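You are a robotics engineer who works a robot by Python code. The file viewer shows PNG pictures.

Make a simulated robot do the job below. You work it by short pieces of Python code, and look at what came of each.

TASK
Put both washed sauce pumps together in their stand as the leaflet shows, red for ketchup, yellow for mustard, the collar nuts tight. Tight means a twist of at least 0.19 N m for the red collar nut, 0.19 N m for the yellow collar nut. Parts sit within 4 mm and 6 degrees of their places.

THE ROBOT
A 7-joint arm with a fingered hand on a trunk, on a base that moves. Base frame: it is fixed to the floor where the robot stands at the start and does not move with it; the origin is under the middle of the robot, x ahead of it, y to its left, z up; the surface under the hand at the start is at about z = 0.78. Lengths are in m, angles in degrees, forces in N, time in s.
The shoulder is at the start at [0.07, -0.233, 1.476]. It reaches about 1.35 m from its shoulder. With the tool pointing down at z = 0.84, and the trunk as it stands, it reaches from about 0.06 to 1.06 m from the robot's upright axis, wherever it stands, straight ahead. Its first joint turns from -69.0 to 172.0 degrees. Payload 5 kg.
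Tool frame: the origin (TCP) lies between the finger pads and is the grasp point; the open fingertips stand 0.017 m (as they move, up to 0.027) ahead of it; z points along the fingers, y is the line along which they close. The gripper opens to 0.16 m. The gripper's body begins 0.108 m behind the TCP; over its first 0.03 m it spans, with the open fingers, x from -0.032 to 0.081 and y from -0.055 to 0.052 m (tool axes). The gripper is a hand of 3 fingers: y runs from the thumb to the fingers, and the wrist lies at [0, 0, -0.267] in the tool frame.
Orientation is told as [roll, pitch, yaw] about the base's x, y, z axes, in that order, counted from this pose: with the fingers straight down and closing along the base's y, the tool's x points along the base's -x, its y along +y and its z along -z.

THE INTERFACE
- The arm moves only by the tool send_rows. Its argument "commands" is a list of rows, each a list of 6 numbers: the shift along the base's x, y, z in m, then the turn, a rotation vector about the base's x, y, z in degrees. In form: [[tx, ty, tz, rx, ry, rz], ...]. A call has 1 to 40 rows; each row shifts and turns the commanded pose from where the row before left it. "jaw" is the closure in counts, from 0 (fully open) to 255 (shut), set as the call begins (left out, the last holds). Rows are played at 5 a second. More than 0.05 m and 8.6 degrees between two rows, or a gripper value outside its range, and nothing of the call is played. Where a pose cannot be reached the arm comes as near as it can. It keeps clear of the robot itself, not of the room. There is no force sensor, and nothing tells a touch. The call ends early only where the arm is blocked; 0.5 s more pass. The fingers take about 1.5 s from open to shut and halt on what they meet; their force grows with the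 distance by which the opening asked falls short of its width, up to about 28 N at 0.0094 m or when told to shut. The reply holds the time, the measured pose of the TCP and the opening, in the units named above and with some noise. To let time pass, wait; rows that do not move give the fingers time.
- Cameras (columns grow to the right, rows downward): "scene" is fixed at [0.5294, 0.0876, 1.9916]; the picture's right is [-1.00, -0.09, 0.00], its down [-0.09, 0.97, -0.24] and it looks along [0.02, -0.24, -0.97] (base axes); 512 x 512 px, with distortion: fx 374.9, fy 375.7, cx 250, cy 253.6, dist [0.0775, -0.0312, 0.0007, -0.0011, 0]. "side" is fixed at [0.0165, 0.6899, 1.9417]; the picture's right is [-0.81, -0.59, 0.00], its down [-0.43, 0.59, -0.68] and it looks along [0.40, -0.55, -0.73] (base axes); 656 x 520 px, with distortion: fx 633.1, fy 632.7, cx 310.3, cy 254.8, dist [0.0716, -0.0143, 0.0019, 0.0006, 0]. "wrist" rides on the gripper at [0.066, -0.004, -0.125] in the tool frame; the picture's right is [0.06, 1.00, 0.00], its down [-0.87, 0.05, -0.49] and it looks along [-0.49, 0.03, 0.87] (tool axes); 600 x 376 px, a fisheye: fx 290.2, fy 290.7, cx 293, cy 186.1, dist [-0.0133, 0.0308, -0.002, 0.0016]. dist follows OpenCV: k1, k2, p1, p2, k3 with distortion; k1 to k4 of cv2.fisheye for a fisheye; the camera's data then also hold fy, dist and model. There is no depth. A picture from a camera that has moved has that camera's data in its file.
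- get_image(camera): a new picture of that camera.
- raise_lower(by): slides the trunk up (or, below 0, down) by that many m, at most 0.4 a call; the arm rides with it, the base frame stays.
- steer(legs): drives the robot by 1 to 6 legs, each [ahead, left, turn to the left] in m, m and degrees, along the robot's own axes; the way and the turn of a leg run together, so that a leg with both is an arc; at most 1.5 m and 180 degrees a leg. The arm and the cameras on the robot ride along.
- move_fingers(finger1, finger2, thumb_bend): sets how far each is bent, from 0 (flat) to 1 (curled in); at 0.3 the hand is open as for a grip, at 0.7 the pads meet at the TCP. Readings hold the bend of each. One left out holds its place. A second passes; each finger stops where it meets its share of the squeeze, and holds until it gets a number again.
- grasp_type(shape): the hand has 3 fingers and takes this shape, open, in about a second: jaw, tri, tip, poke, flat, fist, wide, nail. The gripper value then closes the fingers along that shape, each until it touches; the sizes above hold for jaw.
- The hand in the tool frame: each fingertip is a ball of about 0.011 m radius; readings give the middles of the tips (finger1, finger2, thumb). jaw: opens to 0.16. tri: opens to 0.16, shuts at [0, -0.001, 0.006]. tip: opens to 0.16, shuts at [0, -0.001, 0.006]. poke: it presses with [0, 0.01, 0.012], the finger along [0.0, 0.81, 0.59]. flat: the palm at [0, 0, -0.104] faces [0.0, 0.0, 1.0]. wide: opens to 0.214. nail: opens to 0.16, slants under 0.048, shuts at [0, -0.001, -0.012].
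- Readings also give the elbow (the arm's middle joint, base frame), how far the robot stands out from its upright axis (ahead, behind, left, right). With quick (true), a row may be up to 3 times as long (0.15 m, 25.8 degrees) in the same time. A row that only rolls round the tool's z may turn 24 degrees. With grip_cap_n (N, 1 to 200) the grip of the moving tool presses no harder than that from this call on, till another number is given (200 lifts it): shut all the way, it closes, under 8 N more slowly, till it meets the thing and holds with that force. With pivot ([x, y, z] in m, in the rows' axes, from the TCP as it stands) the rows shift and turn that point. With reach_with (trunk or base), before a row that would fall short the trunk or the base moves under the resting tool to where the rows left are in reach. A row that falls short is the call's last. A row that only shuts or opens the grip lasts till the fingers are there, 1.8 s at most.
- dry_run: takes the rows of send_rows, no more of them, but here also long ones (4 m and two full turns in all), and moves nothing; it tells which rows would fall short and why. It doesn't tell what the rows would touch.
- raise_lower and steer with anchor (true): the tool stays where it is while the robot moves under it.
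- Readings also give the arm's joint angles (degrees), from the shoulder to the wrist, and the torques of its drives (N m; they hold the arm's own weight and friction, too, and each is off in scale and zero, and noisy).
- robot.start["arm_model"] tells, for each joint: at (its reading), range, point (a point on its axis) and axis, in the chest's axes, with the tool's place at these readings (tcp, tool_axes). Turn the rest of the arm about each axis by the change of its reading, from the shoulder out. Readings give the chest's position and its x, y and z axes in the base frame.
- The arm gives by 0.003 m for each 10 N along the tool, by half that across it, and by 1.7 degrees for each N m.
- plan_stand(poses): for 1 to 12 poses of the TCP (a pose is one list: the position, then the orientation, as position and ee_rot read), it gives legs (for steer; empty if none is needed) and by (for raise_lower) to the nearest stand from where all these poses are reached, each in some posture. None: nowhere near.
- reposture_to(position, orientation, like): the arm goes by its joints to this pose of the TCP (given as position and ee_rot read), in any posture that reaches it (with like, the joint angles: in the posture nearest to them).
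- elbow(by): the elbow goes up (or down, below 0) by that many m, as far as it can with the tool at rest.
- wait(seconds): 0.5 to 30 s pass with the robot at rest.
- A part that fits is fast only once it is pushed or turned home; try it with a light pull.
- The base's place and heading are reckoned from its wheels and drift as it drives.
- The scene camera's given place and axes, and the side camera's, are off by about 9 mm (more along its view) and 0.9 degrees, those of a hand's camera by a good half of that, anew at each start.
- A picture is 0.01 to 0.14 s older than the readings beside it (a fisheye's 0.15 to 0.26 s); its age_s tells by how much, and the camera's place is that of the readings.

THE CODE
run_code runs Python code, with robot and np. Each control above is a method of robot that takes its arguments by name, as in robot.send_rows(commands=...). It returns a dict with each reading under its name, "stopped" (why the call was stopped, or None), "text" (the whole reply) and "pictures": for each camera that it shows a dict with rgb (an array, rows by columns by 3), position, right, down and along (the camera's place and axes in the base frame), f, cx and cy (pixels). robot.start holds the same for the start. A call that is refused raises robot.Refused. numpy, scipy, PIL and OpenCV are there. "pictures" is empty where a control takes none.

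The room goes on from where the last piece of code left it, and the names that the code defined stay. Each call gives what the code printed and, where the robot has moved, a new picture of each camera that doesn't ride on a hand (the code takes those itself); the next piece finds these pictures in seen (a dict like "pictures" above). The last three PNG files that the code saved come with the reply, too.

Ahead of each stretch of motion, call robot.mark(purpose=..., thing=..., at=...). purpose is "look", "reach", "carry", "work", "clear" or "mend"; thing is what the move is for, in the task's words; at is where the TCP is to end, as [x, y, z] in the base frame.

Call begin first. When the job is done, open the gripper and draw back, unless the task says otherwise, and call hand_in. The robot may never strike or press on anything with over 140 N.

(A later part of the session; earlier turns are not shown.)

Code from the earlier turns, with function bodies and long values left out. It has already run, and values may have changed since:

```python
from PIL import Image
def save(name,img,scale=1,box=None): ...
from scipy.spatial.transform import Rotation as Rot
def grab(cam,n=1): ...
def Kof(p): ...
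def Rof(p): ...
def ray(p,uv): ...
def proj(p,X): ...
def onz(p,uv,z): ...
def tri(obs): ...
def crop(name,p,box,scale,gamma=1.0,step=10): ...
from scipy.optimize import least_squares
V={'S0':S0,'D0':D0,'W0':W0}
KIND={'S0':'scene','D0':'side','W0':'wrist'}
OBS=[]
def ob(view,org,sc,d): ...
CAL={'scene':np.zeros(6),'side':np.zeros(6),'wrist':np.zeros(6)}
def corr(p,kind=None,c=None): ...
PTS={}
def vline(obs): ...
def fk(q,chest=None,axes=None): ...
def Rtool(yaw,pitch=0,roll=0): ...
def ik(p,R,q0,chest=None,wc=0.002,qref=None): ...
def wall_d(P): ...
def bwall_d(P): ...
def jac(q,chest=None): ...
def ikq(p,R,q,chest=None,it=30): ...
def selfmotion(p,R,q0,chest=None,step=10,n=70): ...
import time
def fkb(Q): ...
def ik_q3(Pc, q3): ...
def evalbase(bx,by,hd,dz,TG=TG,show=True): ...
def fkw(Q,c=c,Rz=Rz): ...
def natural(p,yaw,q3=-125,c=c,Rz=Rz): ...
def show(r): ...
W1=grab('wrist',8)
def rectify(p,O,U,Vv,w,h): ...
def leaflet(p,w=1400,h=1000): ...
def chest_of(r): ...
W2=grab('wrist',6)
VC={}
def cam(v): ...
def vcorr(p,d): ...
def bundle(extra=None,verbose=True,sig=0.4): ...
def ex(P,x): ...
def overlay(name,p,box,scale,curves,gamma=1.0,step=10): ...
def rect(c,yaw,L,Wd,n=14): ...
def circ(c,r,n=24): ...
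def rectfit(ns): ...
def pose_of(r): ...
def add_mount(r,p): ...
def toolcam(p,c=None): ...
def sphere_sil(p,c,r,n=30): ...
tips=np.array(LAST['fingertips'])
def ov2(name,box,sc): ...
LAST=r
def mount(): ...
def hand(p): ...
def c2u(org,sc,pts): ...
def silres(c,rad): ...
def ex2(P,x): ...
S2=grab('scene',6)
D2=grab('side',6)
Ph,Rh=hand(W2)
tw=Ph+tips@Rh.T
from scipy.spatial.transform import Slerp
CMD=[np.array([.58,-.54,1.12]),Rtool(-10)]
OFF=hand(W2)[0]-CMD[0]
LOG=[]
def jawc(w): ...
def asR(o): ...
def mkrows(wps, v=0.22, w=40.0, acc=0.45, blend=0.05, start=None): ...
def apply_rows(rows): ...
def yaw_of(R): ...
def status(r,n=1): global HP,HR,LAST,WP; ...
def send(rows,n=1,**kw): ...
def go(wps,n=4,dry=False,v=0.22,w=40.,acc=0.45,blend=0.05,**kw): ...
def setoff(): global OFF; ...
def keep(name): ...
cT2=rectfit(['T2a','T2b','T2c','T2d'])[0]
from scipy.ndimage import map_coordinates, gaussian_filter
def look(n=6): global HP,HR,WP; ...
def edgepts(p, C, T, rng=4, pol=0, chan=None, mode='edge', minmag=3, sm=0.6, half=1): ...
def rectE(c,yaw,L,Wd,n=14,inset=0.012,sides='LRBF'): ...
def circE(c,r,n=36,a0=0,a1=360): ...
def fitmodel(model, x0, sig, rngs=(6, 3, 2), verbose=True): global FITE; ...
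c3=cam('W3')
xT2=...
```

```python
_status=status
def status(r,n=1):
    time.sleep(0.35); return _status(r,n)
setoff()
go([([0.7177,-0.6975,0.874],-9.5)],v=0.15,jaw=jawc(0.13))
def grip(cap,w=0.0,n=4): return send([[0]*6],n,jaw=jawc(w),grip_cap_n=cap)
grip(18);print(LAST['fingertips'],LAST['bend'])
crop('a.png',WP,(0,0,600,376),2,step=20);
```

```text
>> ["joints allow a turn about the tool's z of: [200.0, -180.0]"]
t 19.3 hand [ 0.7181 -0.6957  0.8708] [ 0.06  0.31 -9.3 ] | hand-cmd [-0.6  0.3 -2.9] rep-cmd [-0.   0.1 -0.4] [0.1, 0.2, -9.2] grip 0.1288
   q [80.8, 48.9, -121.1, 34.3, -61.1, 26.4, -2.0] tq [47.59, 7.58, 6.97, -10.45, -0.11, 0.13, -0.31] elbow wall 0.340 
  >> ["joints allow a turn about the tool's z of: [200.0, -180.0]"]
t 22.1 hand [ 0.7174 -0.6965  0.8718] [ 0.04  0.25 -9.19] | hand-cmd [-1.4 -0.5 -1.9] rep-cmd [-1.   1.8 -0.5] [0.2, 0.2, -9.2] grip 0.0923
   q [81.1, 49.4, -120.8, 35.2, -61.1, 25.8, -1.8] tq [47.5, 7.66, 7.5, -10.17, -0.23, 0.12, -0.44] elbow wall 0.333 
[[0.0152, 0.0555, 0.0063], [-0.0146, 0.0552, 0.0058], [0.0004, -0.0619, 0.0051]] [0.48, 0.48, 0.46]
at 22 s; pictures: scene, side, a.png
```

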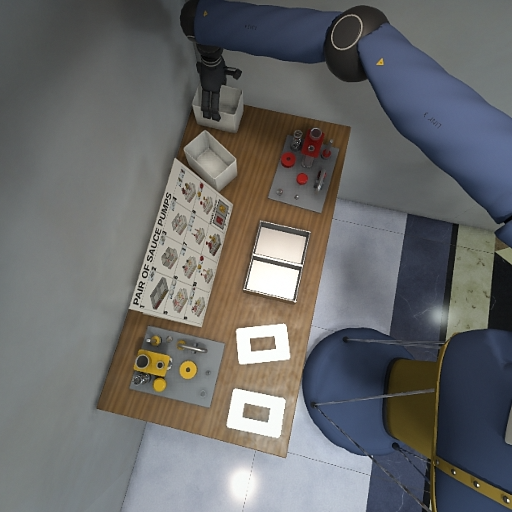

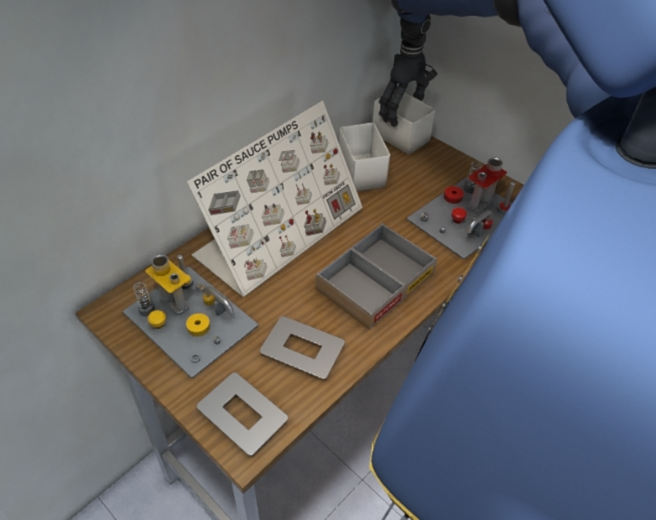

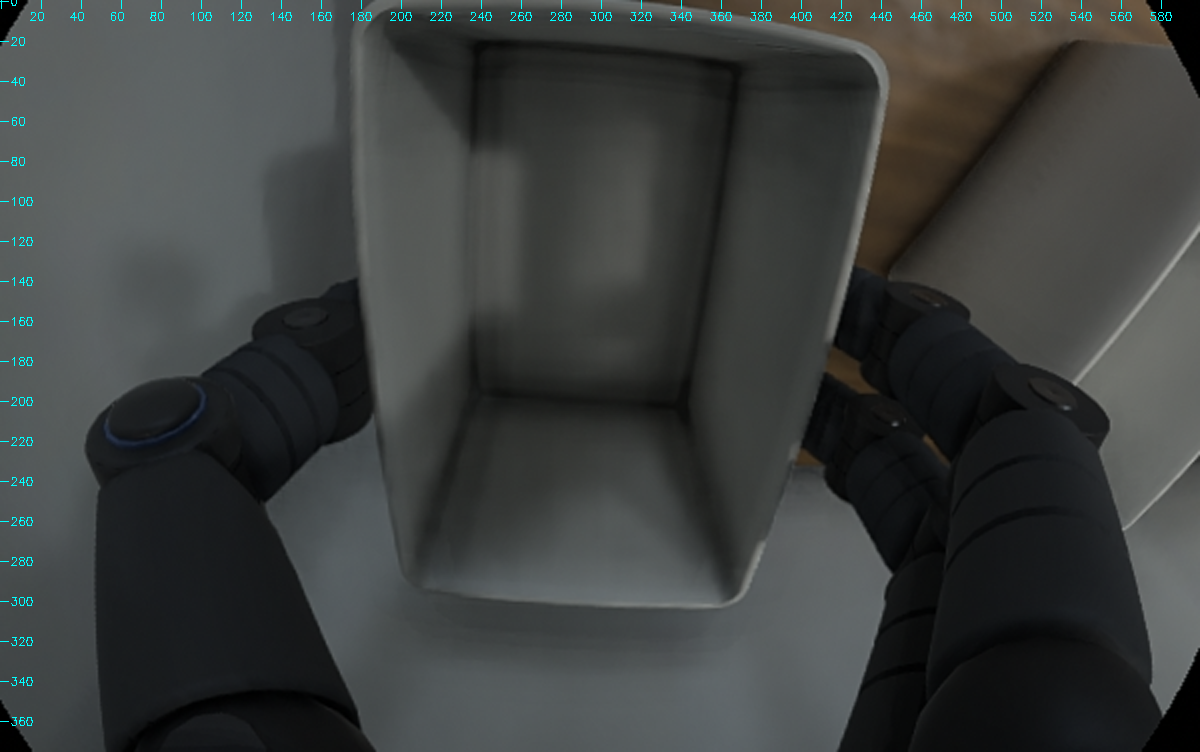

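```python
look()
def handcam(p):
    # camera in a frame with the TCP at the origin and the hand at yaw 0 (z up)
    q=toolcam(p);F=np.diag([-1,1,-1.]);q['position']=F@q['position'];q['right'],q['down'],q['along']=(F@Rof(q)).T;return q
hc=handcam(WP)
xh=fitmodel(lambda x:[(hc,*rectE(x[:3],x[3],x[4],x[5]),dict(pol=-1,minmag=1.0))],[0,-.003,.017,0,.1474,.0979],[.005,.005,.0005,2,.005,.005])
overlay('a.png',hc,(160,0,460,320),3,[rect(xh[:3],*xh[3:])],gamma=.6);
cS=rectfit(['st_BL','st_BR','st_FR','st_FL'])[0]
def stand_curves(c,yaw):
    a=np.radians(yaw);v=np.array([-np.sin(a),np.cos(a),0])
    return [rect(c,yaw,.165,.231,20),np.r_[rect(c+v*.0575-[0,0,.05],yaw,.158,.108),rect(c-v*.0575-[0,0,.05],yaw,.158,.108)]]
overlay('b.png',cam('W1'),(330,85,495,215),7,stand_curves(cS,-7.6),gamma=.8)
overlay('c.png',cam('D0'),(305,215,445,335),8,stand_curves(cS,-7.6),gamma=.8);
```

```text
hand [ 0.7174 -0.6965  0.8718] [ 0.04  0.25 -9.19] hand-cmd [-1.4 -0.5 -1.9] age 0.23
fit [-0.0002 -0.0033  0.017   0.0698  0.1478  0.0976] n [42] med res 0.10 sd [0.0003 0.0001 0.0005 0.0837 0.0007 0.0005]
at 22 s; pictures: a.png, b.png, c.png
```

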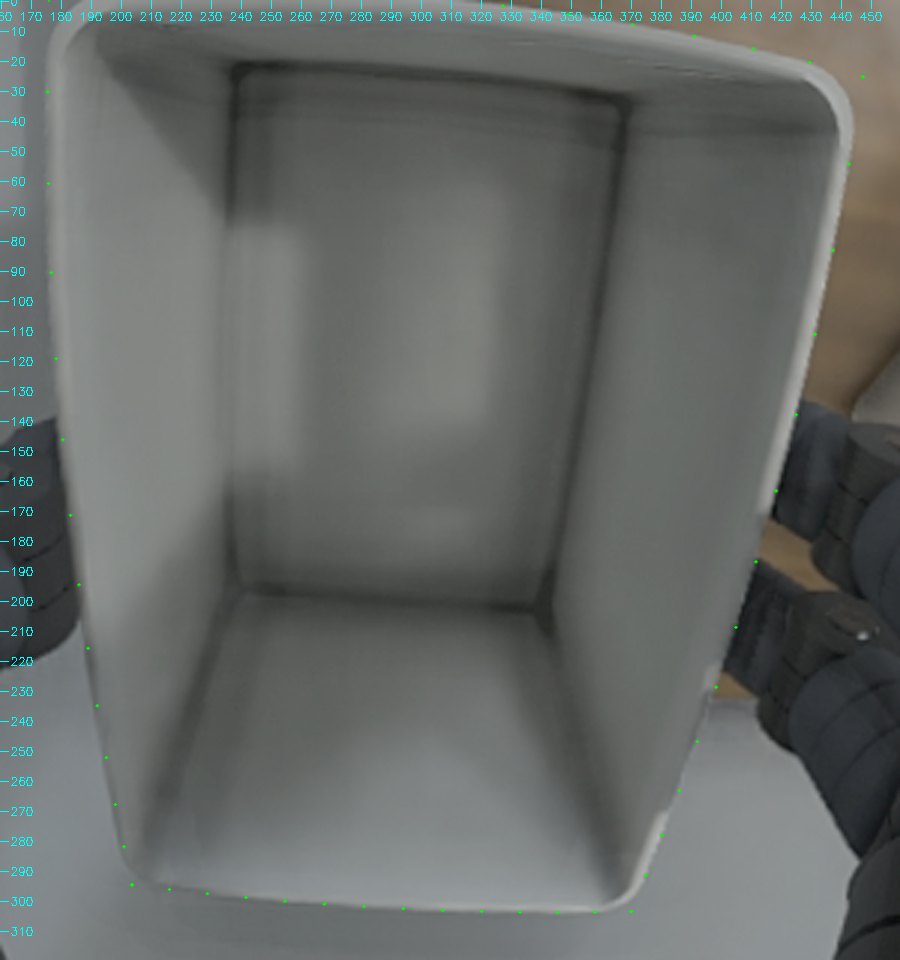

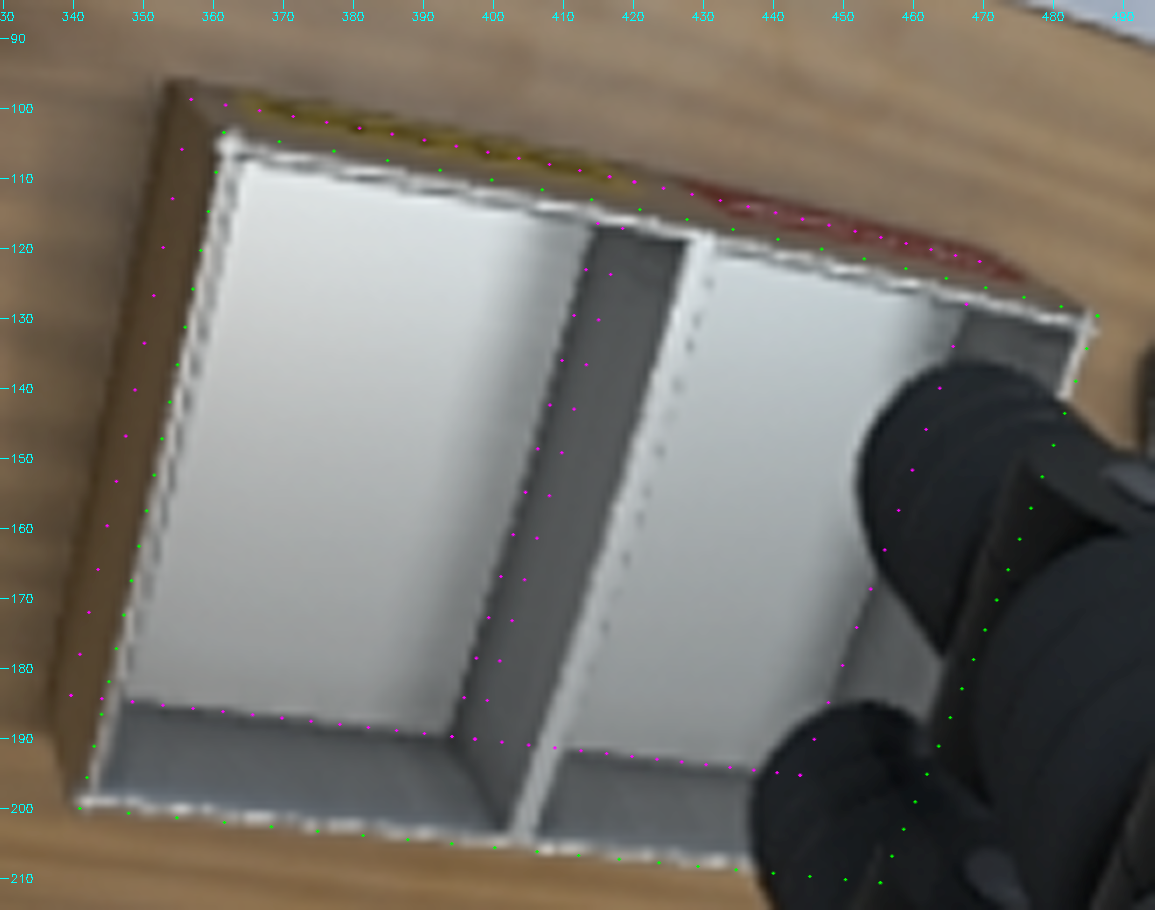

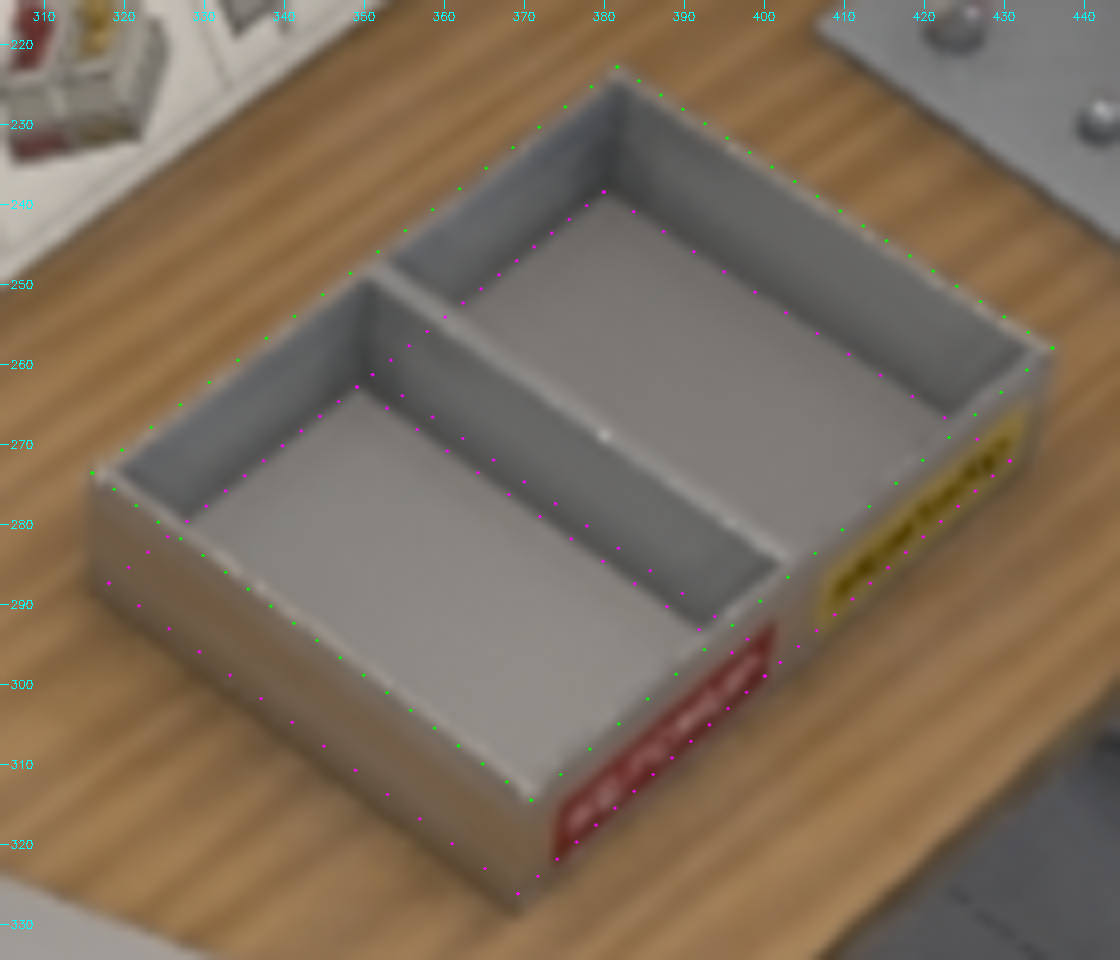

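```python
cW1,cD0,cS0,cW2,cW0=cam('W1'),cam('D0'),cam('S0'),cam('W2'),cam('W0')
def bays(x):
    a=np.radians(x[2]);v=np.array([-np.sin(a),np.cos(a),0]);c=np.array([x[0],x[1],x[3]]);return c+v*x[6],c-v*x[6]
def sel(CT,m): return CT[0][m],CT[1][:,m]
def mstand(x):
    cl,cr=bays(x);o=dict(pol=-1,minmag=1.5);E=lambda c,s,ins=.02:rectE(c,x[2],x[4],x[5],n=12,inset=ins,sides=s)
    return [(cW1,*E(cr,'B'),o),(cW1,*E(cr,'L',.03),o),(cW1,*sel(E(cl,'B'),slice(0,5)),o),
            (cD0,*E(cr,'BR',.035),o),(cD0,*E(cl,'BR',.035),o),(cS0,*E(cr,'BRF'),o),(cS0,*E(cl,'BRF'),o),(cW2,*sel(E(cr,'L'),slice(6,12)),o),(cW2,*sel(E(cl,'L'),slice(6,12)),o)]
xs=fitmodel(mstand,[cS[0],cS[1],-7.6,.785,.158,.108,.0565],[.001,.001,.3,.005,.005,.005,.003],rngs=(2,1.5,1.5))
print(bays(xs))
```

```text
fit [ 0.469  -0.1828 -7.668   0.7881  0.1516  0.1014  0.0574] n [12, 12, 4, 24, 24, 36, 36, 6, 6] med res 0.10 sd [0.0001 0.0001 0.0973 0.0004 0.0003 0.0006 0.0001]
(array([ 0.4766, -0.1259,  0.7881]), array([ 0.4613, -0.2396,  0.7881]))
at 22 s; pictures: none, as the robot has not moved
```

```python
bayL,bayR=bays(xs);YS=xs[2]
def rz(a): return Rot.from_euler('z',a,degrees=True).as_matrix()
t=bayL-rz(YS)@xh[:3];print(t)
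setoff()
robot.mark(purpose='carry',thing='far jar',at=[float(t[0]),float(t[1]),0.878])
go([([0.712,-0.695,1.005],-9.2),([0.555,-0.47,1.01],-8.5),([t[0],t[1],0.99],YS),([t[0],t[1],0.936],YS,0.12)],blend=0.06)
keep('W4')
crop('a.png',WP,(0,0,600,376),2,step=20,gamma=.8);
```

```text
[ 0.4773 -0.1227  0.7711]
  >> ["joints allow a turn about the tool's z of: [100.0, -240.0]"]
t 27.3 hand [ 0.4773 -0.1229  0.9373] [-0.11  0.28 -7.93] | hand-cmd [-1.4 -0.7 -0.7] rep-cmd [-0.1 -0.3  0.3] [0.1, 0.2, -7.8] grip 0.0922
   q [90.2, 55.2, -117.7, 128.8, -68.1, -16.8, 72.9] tq [35.9, 0.05, 14.47, 2.08, -0.13, 0.04, -0.35] elbow wall 0.298
at 27 s; pictures: scene, side, a.png
```

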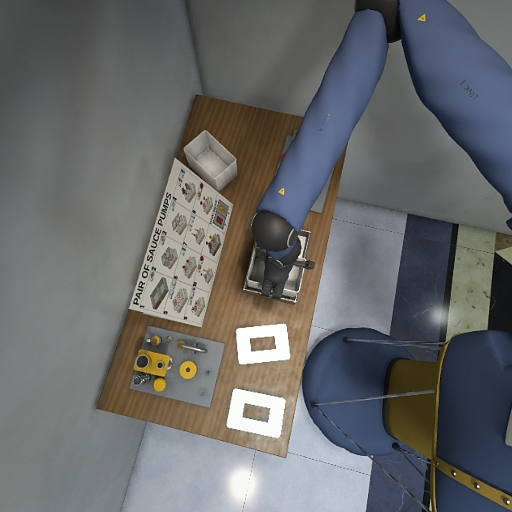

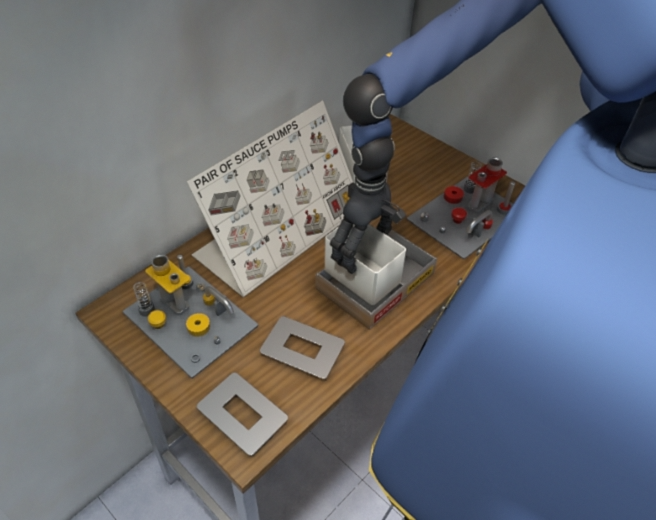

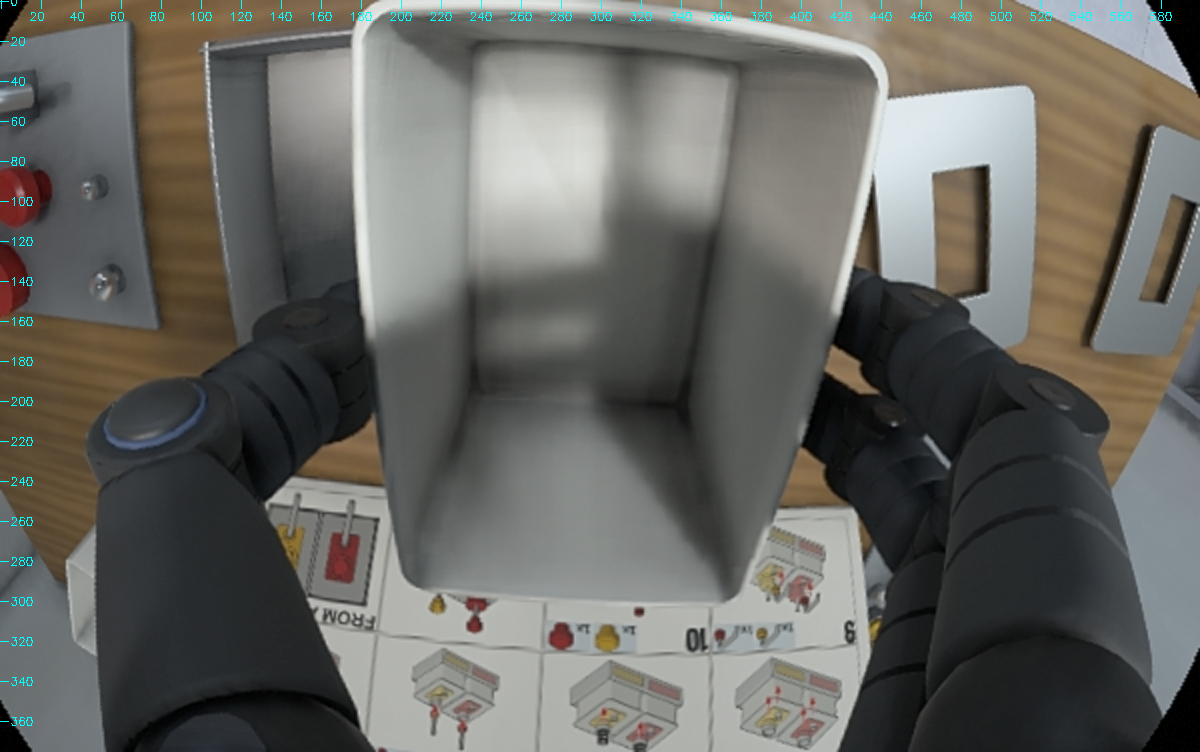

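```python
look();keep('W4');c4=cam('W4')
overlay('a.png',c4,(40,0,200,180),6,[rect(cS,YS,.165,.231,30),rect(bayR,YS,xs[4],xs[5],20),np.array([PTS['rt_BL'],PTS['rt_FL']])],gamma=.8)
overlay('b.png',c4,(430,30,600,190),6,[np.array([PTS[n] for n in PTS if n[0]=='L'])],gamma=.8)
Image.fromarray(leaflet(c4)).save('c.png')
```

```text
hand [ 0.4773 -0.1229  0.9373] [-0.11  0.28 -7.93] hand-cmd [-1.4 -0.7 -0.7] age 0.235
at 27 s; pictures: a.png, b.png, c.png
```

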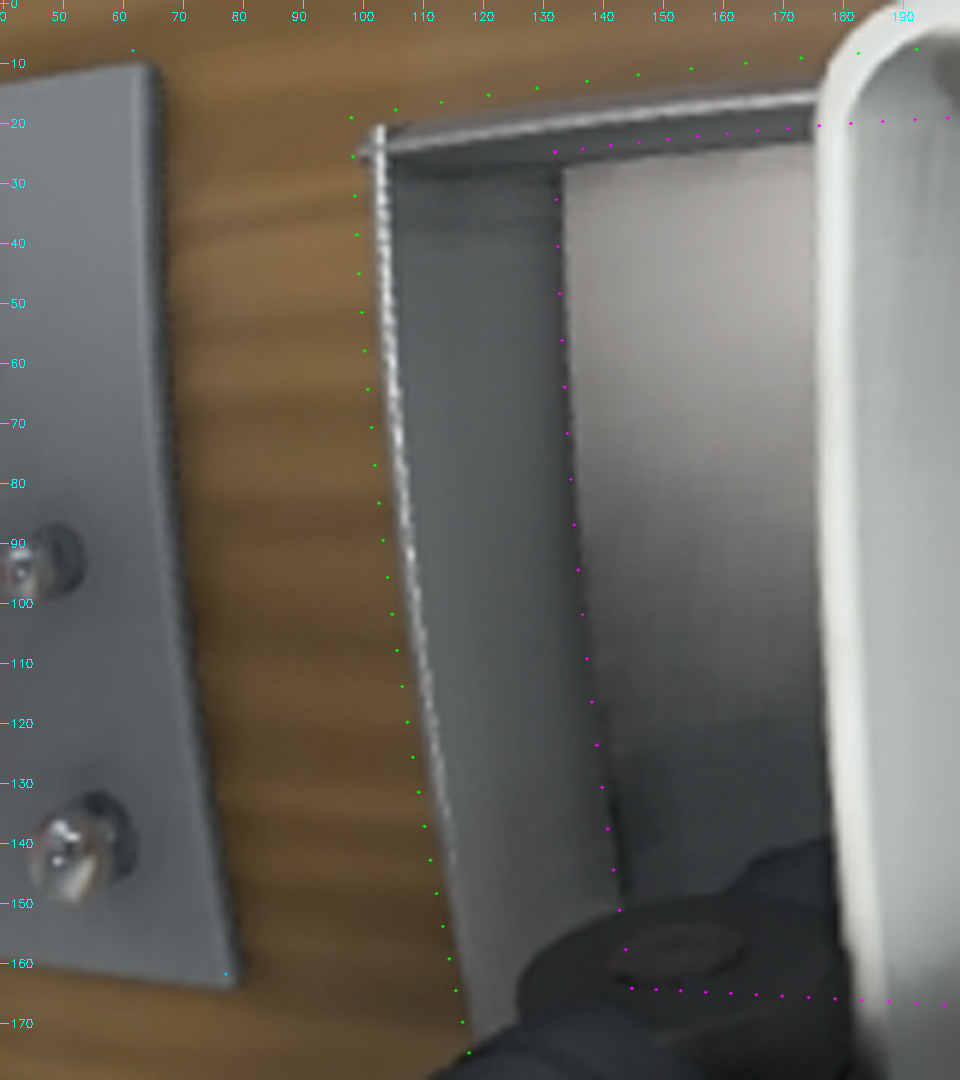

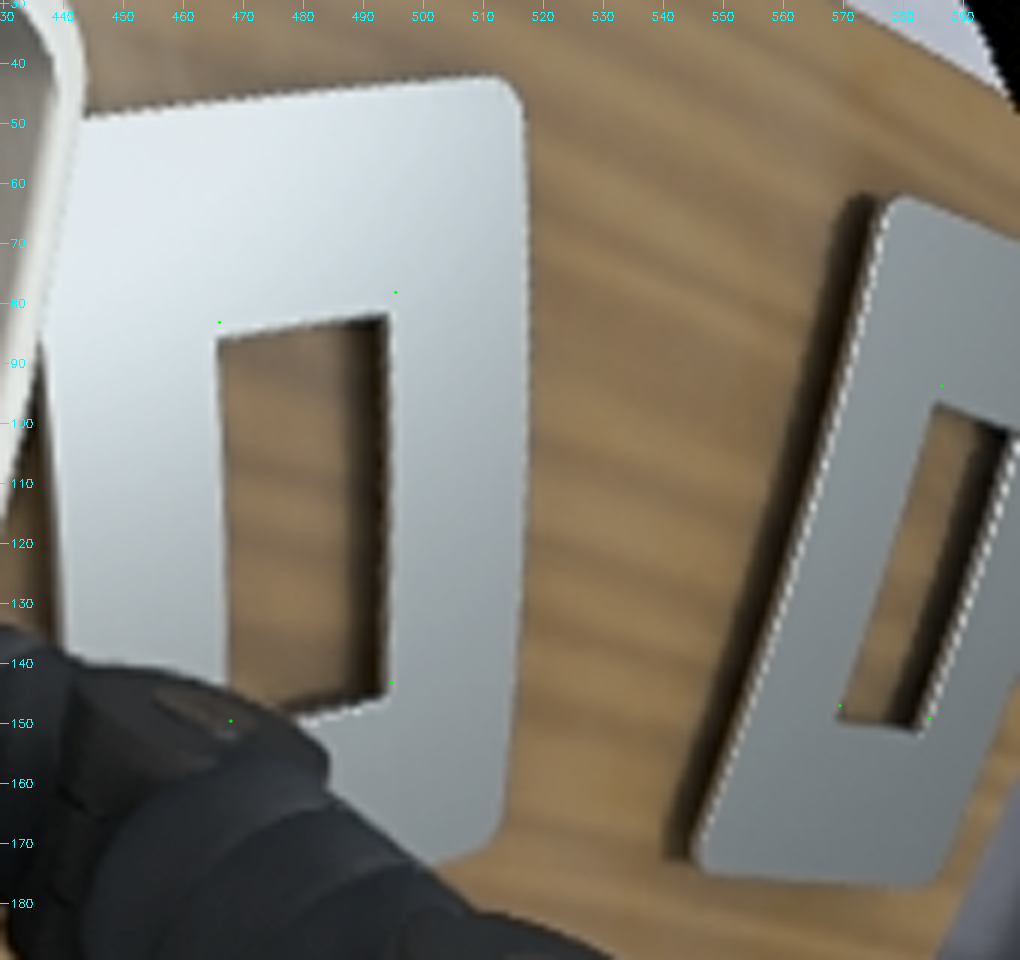

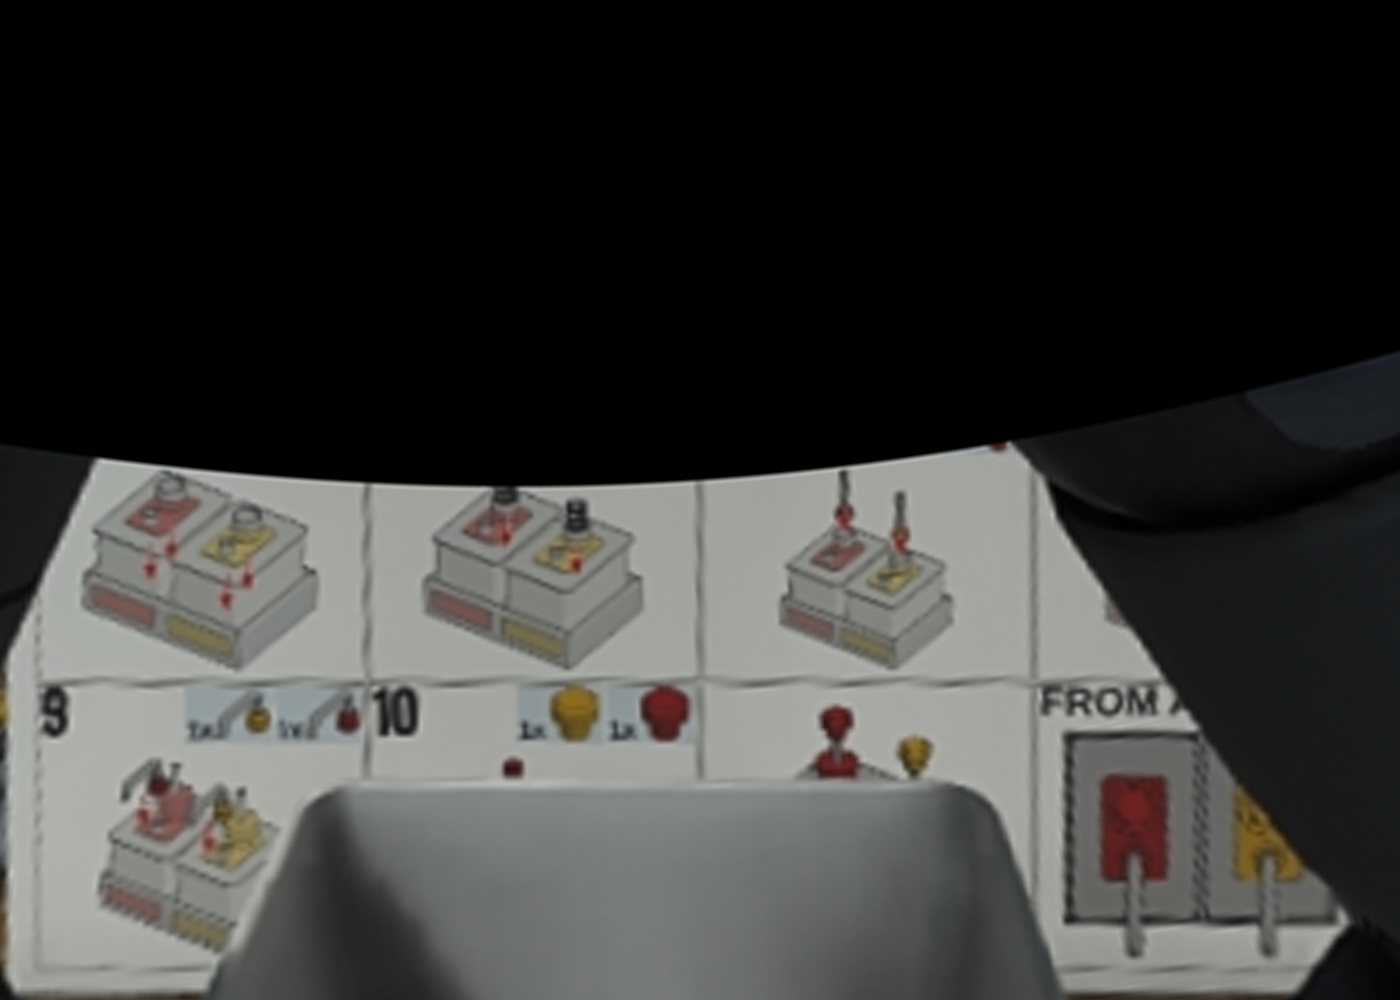

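```python
ob('W4',(40,0),6,dict(rt_FL=(149,61),rt_BL=(235,987)))
ob('W4',(430,30),6,dict(L1b=(216,339),L1c=(389,313),L1d=(390,697),L2b=(936,402),L2a=(836,720),L2d=(923,735)))
crop('a.png',WP,(380,230,460,300),8)
ob('W4',(0,0),2,dict(lf_BL=(854,508)))
PRI=[.001]*3+[.002]*3
src=None
def bundle(extra=None,verbose=True,sig=0.4):
    cnt={}
    for v,n,uv in OBS: cnt[n]=cnt.get(n,0)+1
    names=sorted(n for n in cnt if cnt[n]>1)
    X0=np.array([PTS[n] if n in PTS else tri([(cam(v),uv) for v,m,uv in OBS if m==n])[0] for n in names])
    ks=['scene','side','wrist']; idx={n:i for i,n in enumerate(names)}
    byv={}
    for v,n,uv in OBS:
        if n in idx: byv.setdefault(v,[]).append((idx[n],uv))
    wv=[v for v in byv if KIND[v]=='wrist'];o=18+6*len(wv)
    pri=np.concatenate([[.005,.005,PRI[2],PRI[3],PRI[4],.006] if v=='W0' else PRI for v in wv])
    def f(x):
        r=[];X=x[o:].reshape(-1,3)
        for v,l in byv.items():
            p=corr(V[v],c=x[6*ks.index(KIND[v]):][:6])
            if v in wv: p=vcorr(p,x[18+6*wv.index(v):][:6])
            r.append((proj(p,X[[i for i,_ in l]])-np.array([u for _,u in l])).ravel()/sig)
        r=[np.sign(a)*np.sqrt(8*(np.sqrt(1+a*a/4)-1)+1e-18) for a in r]
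        r.append(x[:12]/np.tile([.007,.007,.012,.01,.01,.01],2)); r.append(x[12:18]/np.array([.004,.004,.006,.008,.008,.008])); r.append(x[18:o]/pri)
        if extra: r.append(extra({n:X[i] for n,i in idx.items()},x))
        return np.concatenate(r)
    s=least_squares(f,np.r_[np.concatenate([CAL[k] for k in ks]),np.concatenate([VC.get(v,np.zeros(6)) for v in wv]),X0.ravel()],x_scale=0.001,max_nfev=15)
    for i,k in enumerate(ks): CAL[k]=s.x[6*i:6*i+6]
    for i,v in enumerate(wv): VC[v]=s.x[18+6*i:][:6]
    for n,i in idx.items(): PTS[n]=s.x[o:].reshape(-1,3)[i]
    cov=np.sqrt(np.diag(np.linalg.pinv(s.jac.T@s.jac)))
    if verbose:
        print('rms',np.sqrt(np.mean(s.fun**2)))
        for k in ks: print(k,np.round(CAL[k][:3]*1000,1),np.round(np.degrees(CAL[k][3:]),2))
        print(' wrist sd',(cov[12:15]*1000).round(1),np.degrees(cov[15:18]).round(2))
        for v in wv: print(v,np.round(VC[v][:3]*1000,1),np.round(np.degrees(VC[v][3:]),2))
        for v,n,uv in OBS:
            if n in idx:
                e=proj(cam(v),PTS[n])[0]-uv
                if np.hypot(*e)>0.9: print('  big',v,n,e.round(1))
def ex(P,x):
    r=[]
    for g in (['rt_BL','rt_FL','rt_BR','rt_FR','yt_BL','yt_FL','yt_FR','yt_BR'],['st_FL','st_FR','st_BR','st_BL'],['T1a','T1b','T1c','T1d','T2a','T2b','T2c','T2d'],['L1a','L1b','L1c','L1d','L2a','L2b','L2c','L2d']):
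        z=np.array([P[n][2] for n in g]); r+=list((z-z.mean())/0.0007)
    r.append((P['rt_BL'][2]-0.783)/0.006)
    return np.array(r)
bundle(ex2)
cW1,cD0,cS0,cW2,cW0=cam('W1'),cam('D0'),cam('S0'),cam('W2'),cam('W0')
xs=fitmodel(lambda x:mstand(x)+[(cam('W4'),*sel(rectE(bays(x)[1],x[2],x[4],x[5],n=12,sides='RF'),np.r_[0:9,20:24]),dict(pol=-1,minmag=1.5))],xs,[.003,.003,.3,.005,.005,.005,.003],rngs=(3,1.5,1.5))
print(bays(xs))
```

```text
rms 0.5424769919315786
scene [ 5.4  0.6 10.5] [-0.3  -0.38 -0.24]
side [2.4 4.5 7.1] [-0.61 -0.24 -0.36]
wrist [-5.4  1.6  6.5] [-0.12 -0.11 -0.68]
 wrist sd [0.6 0.5 0.9] [0.16 0.11 0.13]
W0 [ 0.9  5.3 -0. ] [ 0.07  0.05 -0.05]
W1 [0.3 1.1 0.3] [ 0.12 -0.05 -0.06]
W2 [ 0.6 -1.3 -0.3] [-0.15 -0.06 -0.05]
W4 [-0.8 -0.   0.2] [-0.01  0.05  0.06]
fit [ 0.4711 -0.1822 -7.8906  0.7863  0.1521  0.1024  0.0577] n [12, 12, 4, 24, 24, 36, 36, 6, 6, 8] med res 0.10 sd [0.0001 0.0001 0.1061 0.0004 0.0003 0.0006 0.0001]
(array([ 0.479 , -0.1251,  0.7863]), array([ 0.4631, -0.2394,  0.7863]))
at 27 s; pictures: a.png
```

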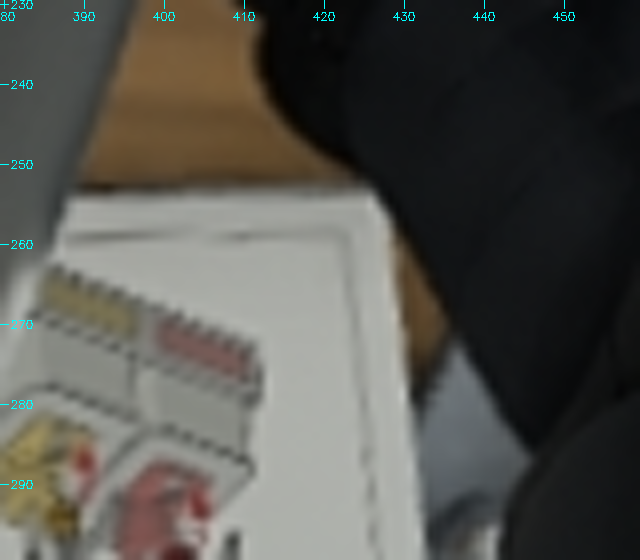

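```python
bayL,bayR=bays(xs);YS=xs[2];c4=cam('W4')
xt=fitmodel(lambda x:[(c4,*rectE(x[:3],x[3],x[4],x[5]),dict(minmag=1.0))],[*(HP+rz(-7.9)@xh[:3]),-7.9,.1476,.0977],[.005,.005,.003,2,.0003,.0003],rngs=(3,2,2))
d=bayL-xt[:3];d[2]=0;dy=YS-xt[3];print(d,dy,'rim above TCP',xt[2]-HP[2])
setoff();y=yaw_of(CMD[1])+dy;p=HP+d
zfin=0.8718+(0.7875-0.782)
go([([p[0],p[1],0.927],y,0.04),([p[0],p[1],0.905],y,0.05),([p[0],p[1],zfin+0.001],y,0.05)],blend=0.004)
crop('a.png',WP,(0,0,600,376),2,step=20,gamma=.8)
hc=handcam(WP);xh2=fitmodel(lambda x:[(hc,*rectE(x[:3],x[3],x[4],x[5]),dict(minmag=1.0))],[*xh[:4],.1476,.0977],[.005,.005,.003,2,.0003,.0003],rngs=(3,2,2))
```

```text
fit [ 0.4756 -0.1263  0.9543 -8.4123  0.1475  0.0979] n [38] med res 0.15 sd [0.0001 0.     0.0003 0.0681 0.0003 0.0002]
[0.0034 0.0013 0.    ] 0.5216685932617615 rim above TCP 0.017050869621719866
  >> ["joints allow a turn about the tool's z of: [100.0, -240.0]"]
t 29.2 hand [ 0.4798 -0.1214  0.8794] [ 0.15  0.02 -7.14] | hand-cmd [-2.2 -0.5  0.4] rep-cmd [-1.  -0.5  1.8] [0.3, -0.1, -7.2] grip 0.0916
   q [85.8, 53.6, -119.8, 124.6, -62.9, -20.4, 68.5] tq [33.51, 2.55, 12.6, 1.0, 0.05, -0.32, -0.32] elbow wall 0.305 
fit [-0.0004 -0.0035  0.0176 -0.5143  0.1476  0.0977] n [37] med res 0.12 sd [0.0001 0.0001 0.0002 0.0899 0.0003 0.0002]
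at 29 s; pictures: scene, side, a.png
```

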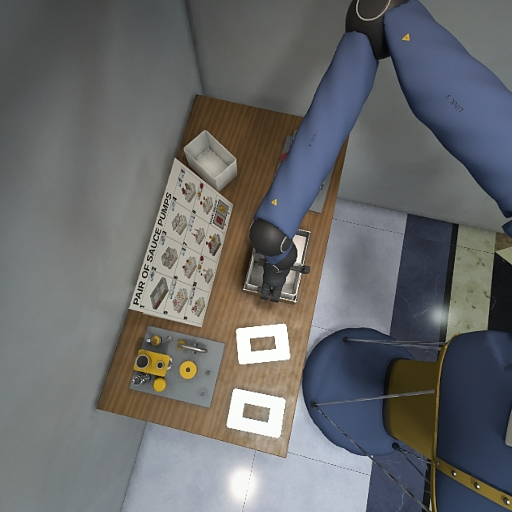

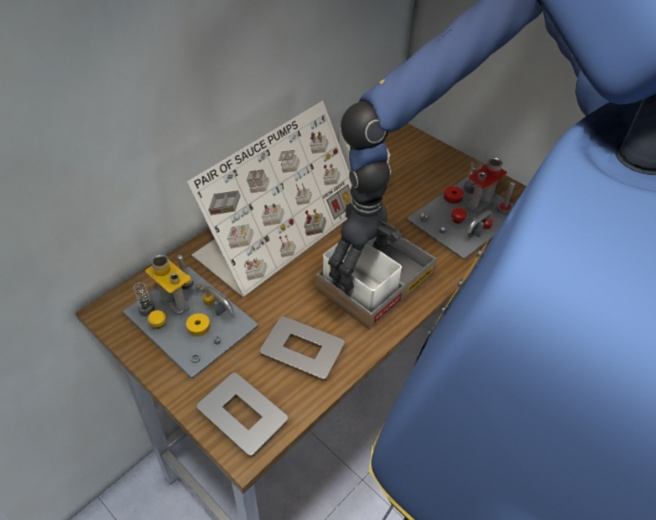

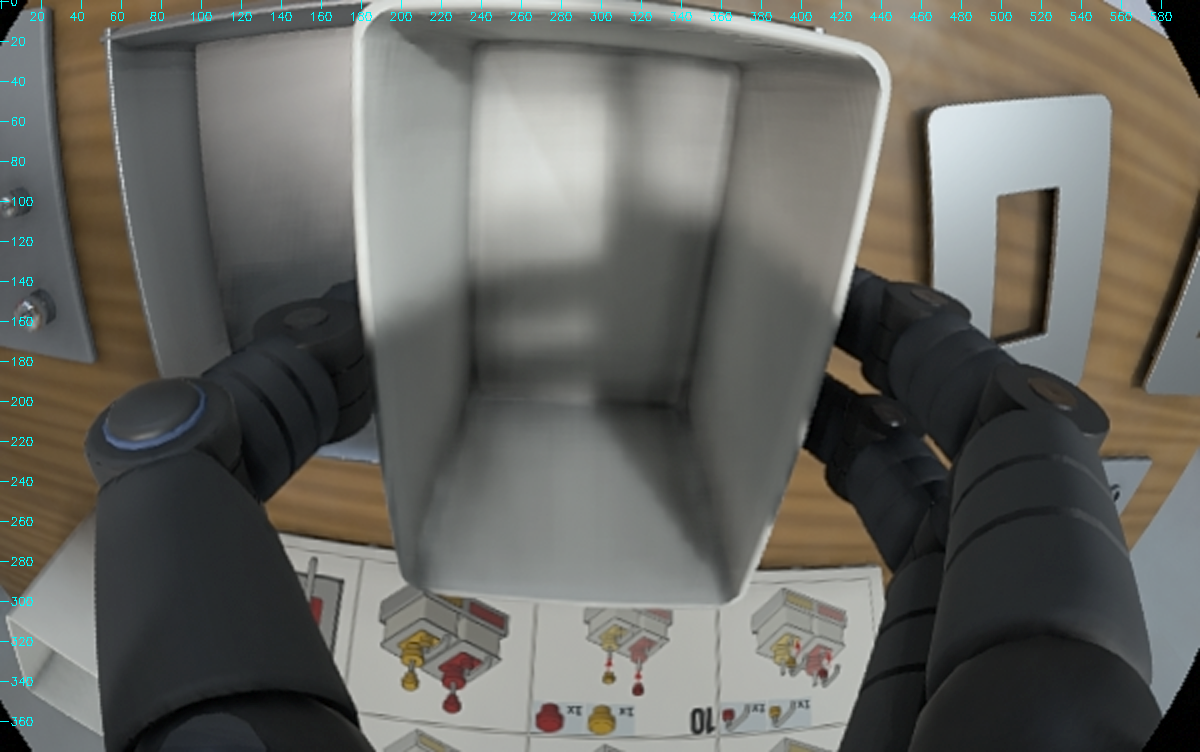

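```python
look();keep('W5');c5=cam('W5')
overlay('a.png',c5,(0,0,200,200),5,[rect(cS+[.002,0,0],YS,.165,.231,30),rect(bayR,YS,xs[4],xs[5],20),np.array([PTS['rt_BL'],PTS['rt_FL']])],gamma=.8)
Ph,Rh=hand(W2);d2=cam(D2)
for nm,uv,xx in [('f2 tip',(400,87.5),-.015),('f2 dip',(402,76.5),-.015),('f2 pip',(408,58),-.015),('f1 tip',(410,93),.015),('f1 dip',(413.5,82),.015),('f1 pip',(419.5,64),.015),('f1 mcp',(433,37),.015),('th tip',(455,60.5),0),('th dip',(456,52),0),('th pip',(455,39),0)]:
    o=Rh.T@(d2['position']-Ph);d=Rh.T@ray(d2,uv)[0];print(nm,o+d*(xx-o[0])/d[0])
D5=grab('side',6);crop('b.png',D5,(300,190,450,340),7);
```

```text
hand [ 0.4798 -0.1214  0.8794] [ 0.15  0.02 -7.14] hand-cmd [-2.2 -0.5  0.4] age 0.245
f2 tip [-0.015   0.0898  0.005 ]
f2 dip [-0.015   0.0876 -0.0225]
f2 pip [-0.015   0.0745 -0.0632]
f1 tip [0.015  0.0897 0.0053]
f1 dip [ 0.015   0.0824 -0.0199]
f1 pip [ 0.015   0.07   -0.0595]
f1 mcp [ 0.015   0.0356 -0.11  ]
th tip [ 0.     -0.0922  0.0052]
th dip [ 0.     -0.0893 -0.0183]
th pip [ 0.     -0.0745 -0.0571]
at 29 s; pictures: a.png, b.png
```

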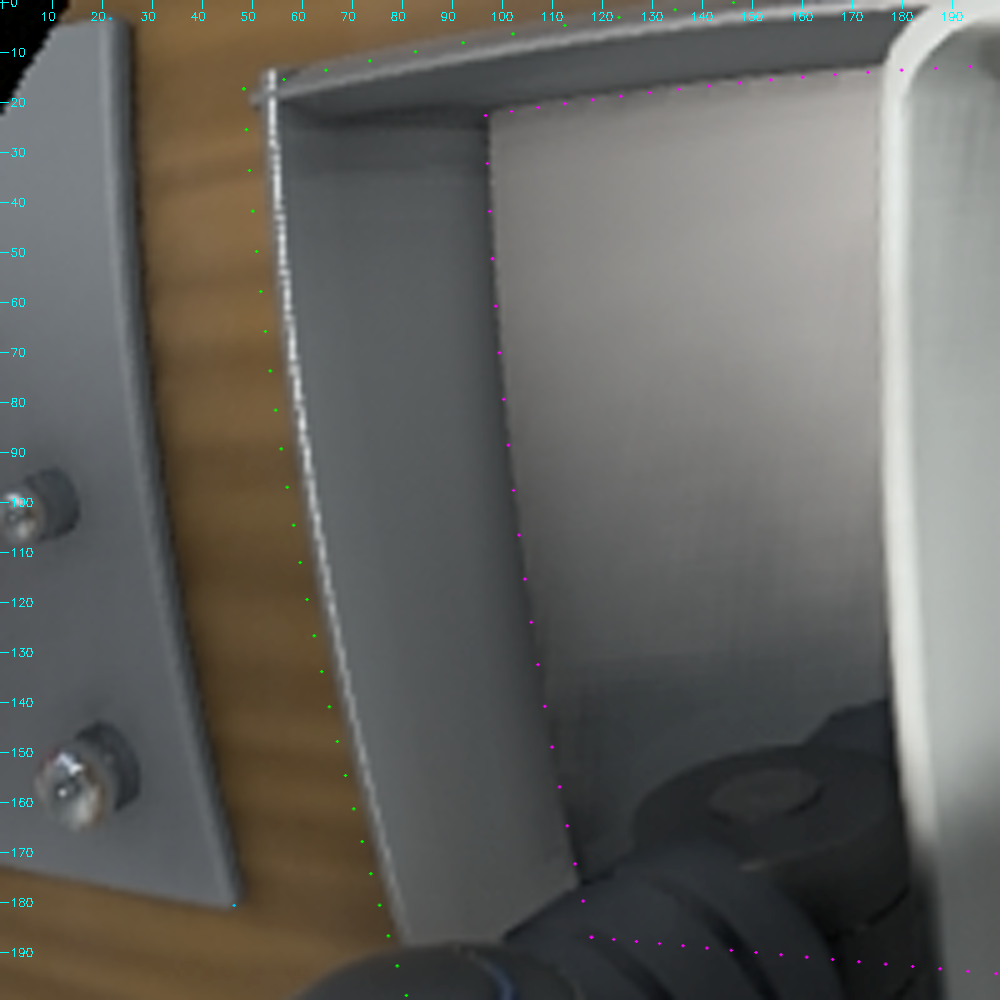

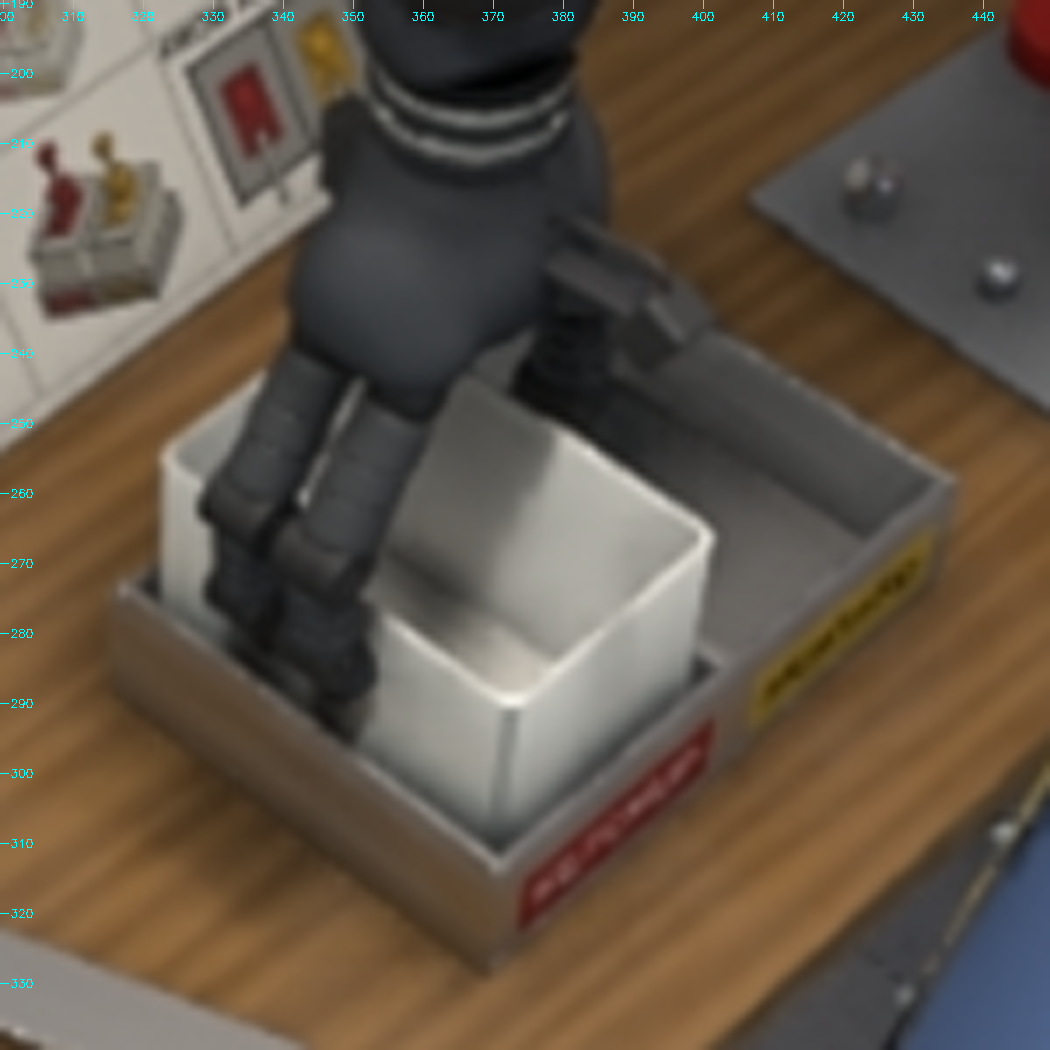

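```python
_send=send
def send(rows,n=1,**kw):
    rows=np.array(rows,float).reshape(-1,6)
    for i in range(0,len(rows),40):
        part=rows[i:i+40];r=robot.send_rows(commands=[[float(a) for a in x] for x in part],**kw);apply_rows(part)
        extra=[l for l in r['text'].split('\n') if l.split(':')[0] not in ('t','position','ee_rot','grip_width','shape','bend','fingertips','joint angles','joint torques','elbow','trunk travel left (down, up)','robot x, y, heading','stands out','chest position','chest axes',"joints allow a turn about the tool's z of")]
        if extra: print('  >>',extra)
        if r['stopped']: break
    return status(r,n)
setoff()
robot.mark(purpose='clear',thing='far jar',at=[float(HP[0]),float(HP[1]),0.945])
send([[0]*6],jaw=jawc(0.125))
go([([HP[0],HP[1],0.945],yaw_of(CMD[1]))],jaw=0,n=6)
keep('W6');c6=cam('W6')
xt=fitmodel(lambda x:[(c6,*rectE(x[:3],x[3],x[4],x[5]),dict(minmag=1.0,pol=-1))],[*bayL[:2],.896,YS,.1476,.0977],[.005,.005,.003,2,.0001,.0001],rngs=(4,2,2))
overlay('a.png',c6,(0,0,600,376),2,[rect(xt[:3],*xt[3:]),rect(bayR,YS,xs[4],xs[5],20)],step=20);print(bayL)
```

```text
t 30.8 hand [ 0.4804 -0.1216  0.8772] [ 0.19  0.07 -7.02] | hand-cmd [-1.6 -0.6 -1.7] rep-cmd [-1.   0.4 -0.8] [0.3, 0.0, -7.2] grip 0.1238
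   q [85.7, 53.6, -119.9, 124.5, -62.8, -20.6, 68.3] tq [34.99, 2.75, 11.71, 3.26, -0.1, 0.15, -0.27] elbow wall 0.306 
t 32.1 hand [ 0.482  -0.1225  0.9434] [ 0.24  0.05 -7.08] | hand-cmd [-0.6 -1.4 -1.2] rep-cmd [-0.7 -0.9 -0.1] [0.3, -0.1, -7.2] grip 0.16
   q [91.3, 55.3, -117.9, 129.1, -68.0, -16.2, 72.1] tq [34.19, -0.5, 12.82, 0.93, -0.1, 0.21, -0.35] elbow wall 0.295 
fit [ 0.4789 -0.1252  0.9008 -7.9614  0.1476  0.097 ] n [53] med res 0.11 sd [0.0001 0.0001 0.0002 0.0993 0.0001 0.0002]
[ 0.479  -0.1251  0.7863]
at 32 s; pictures: scene, side, a.png
```

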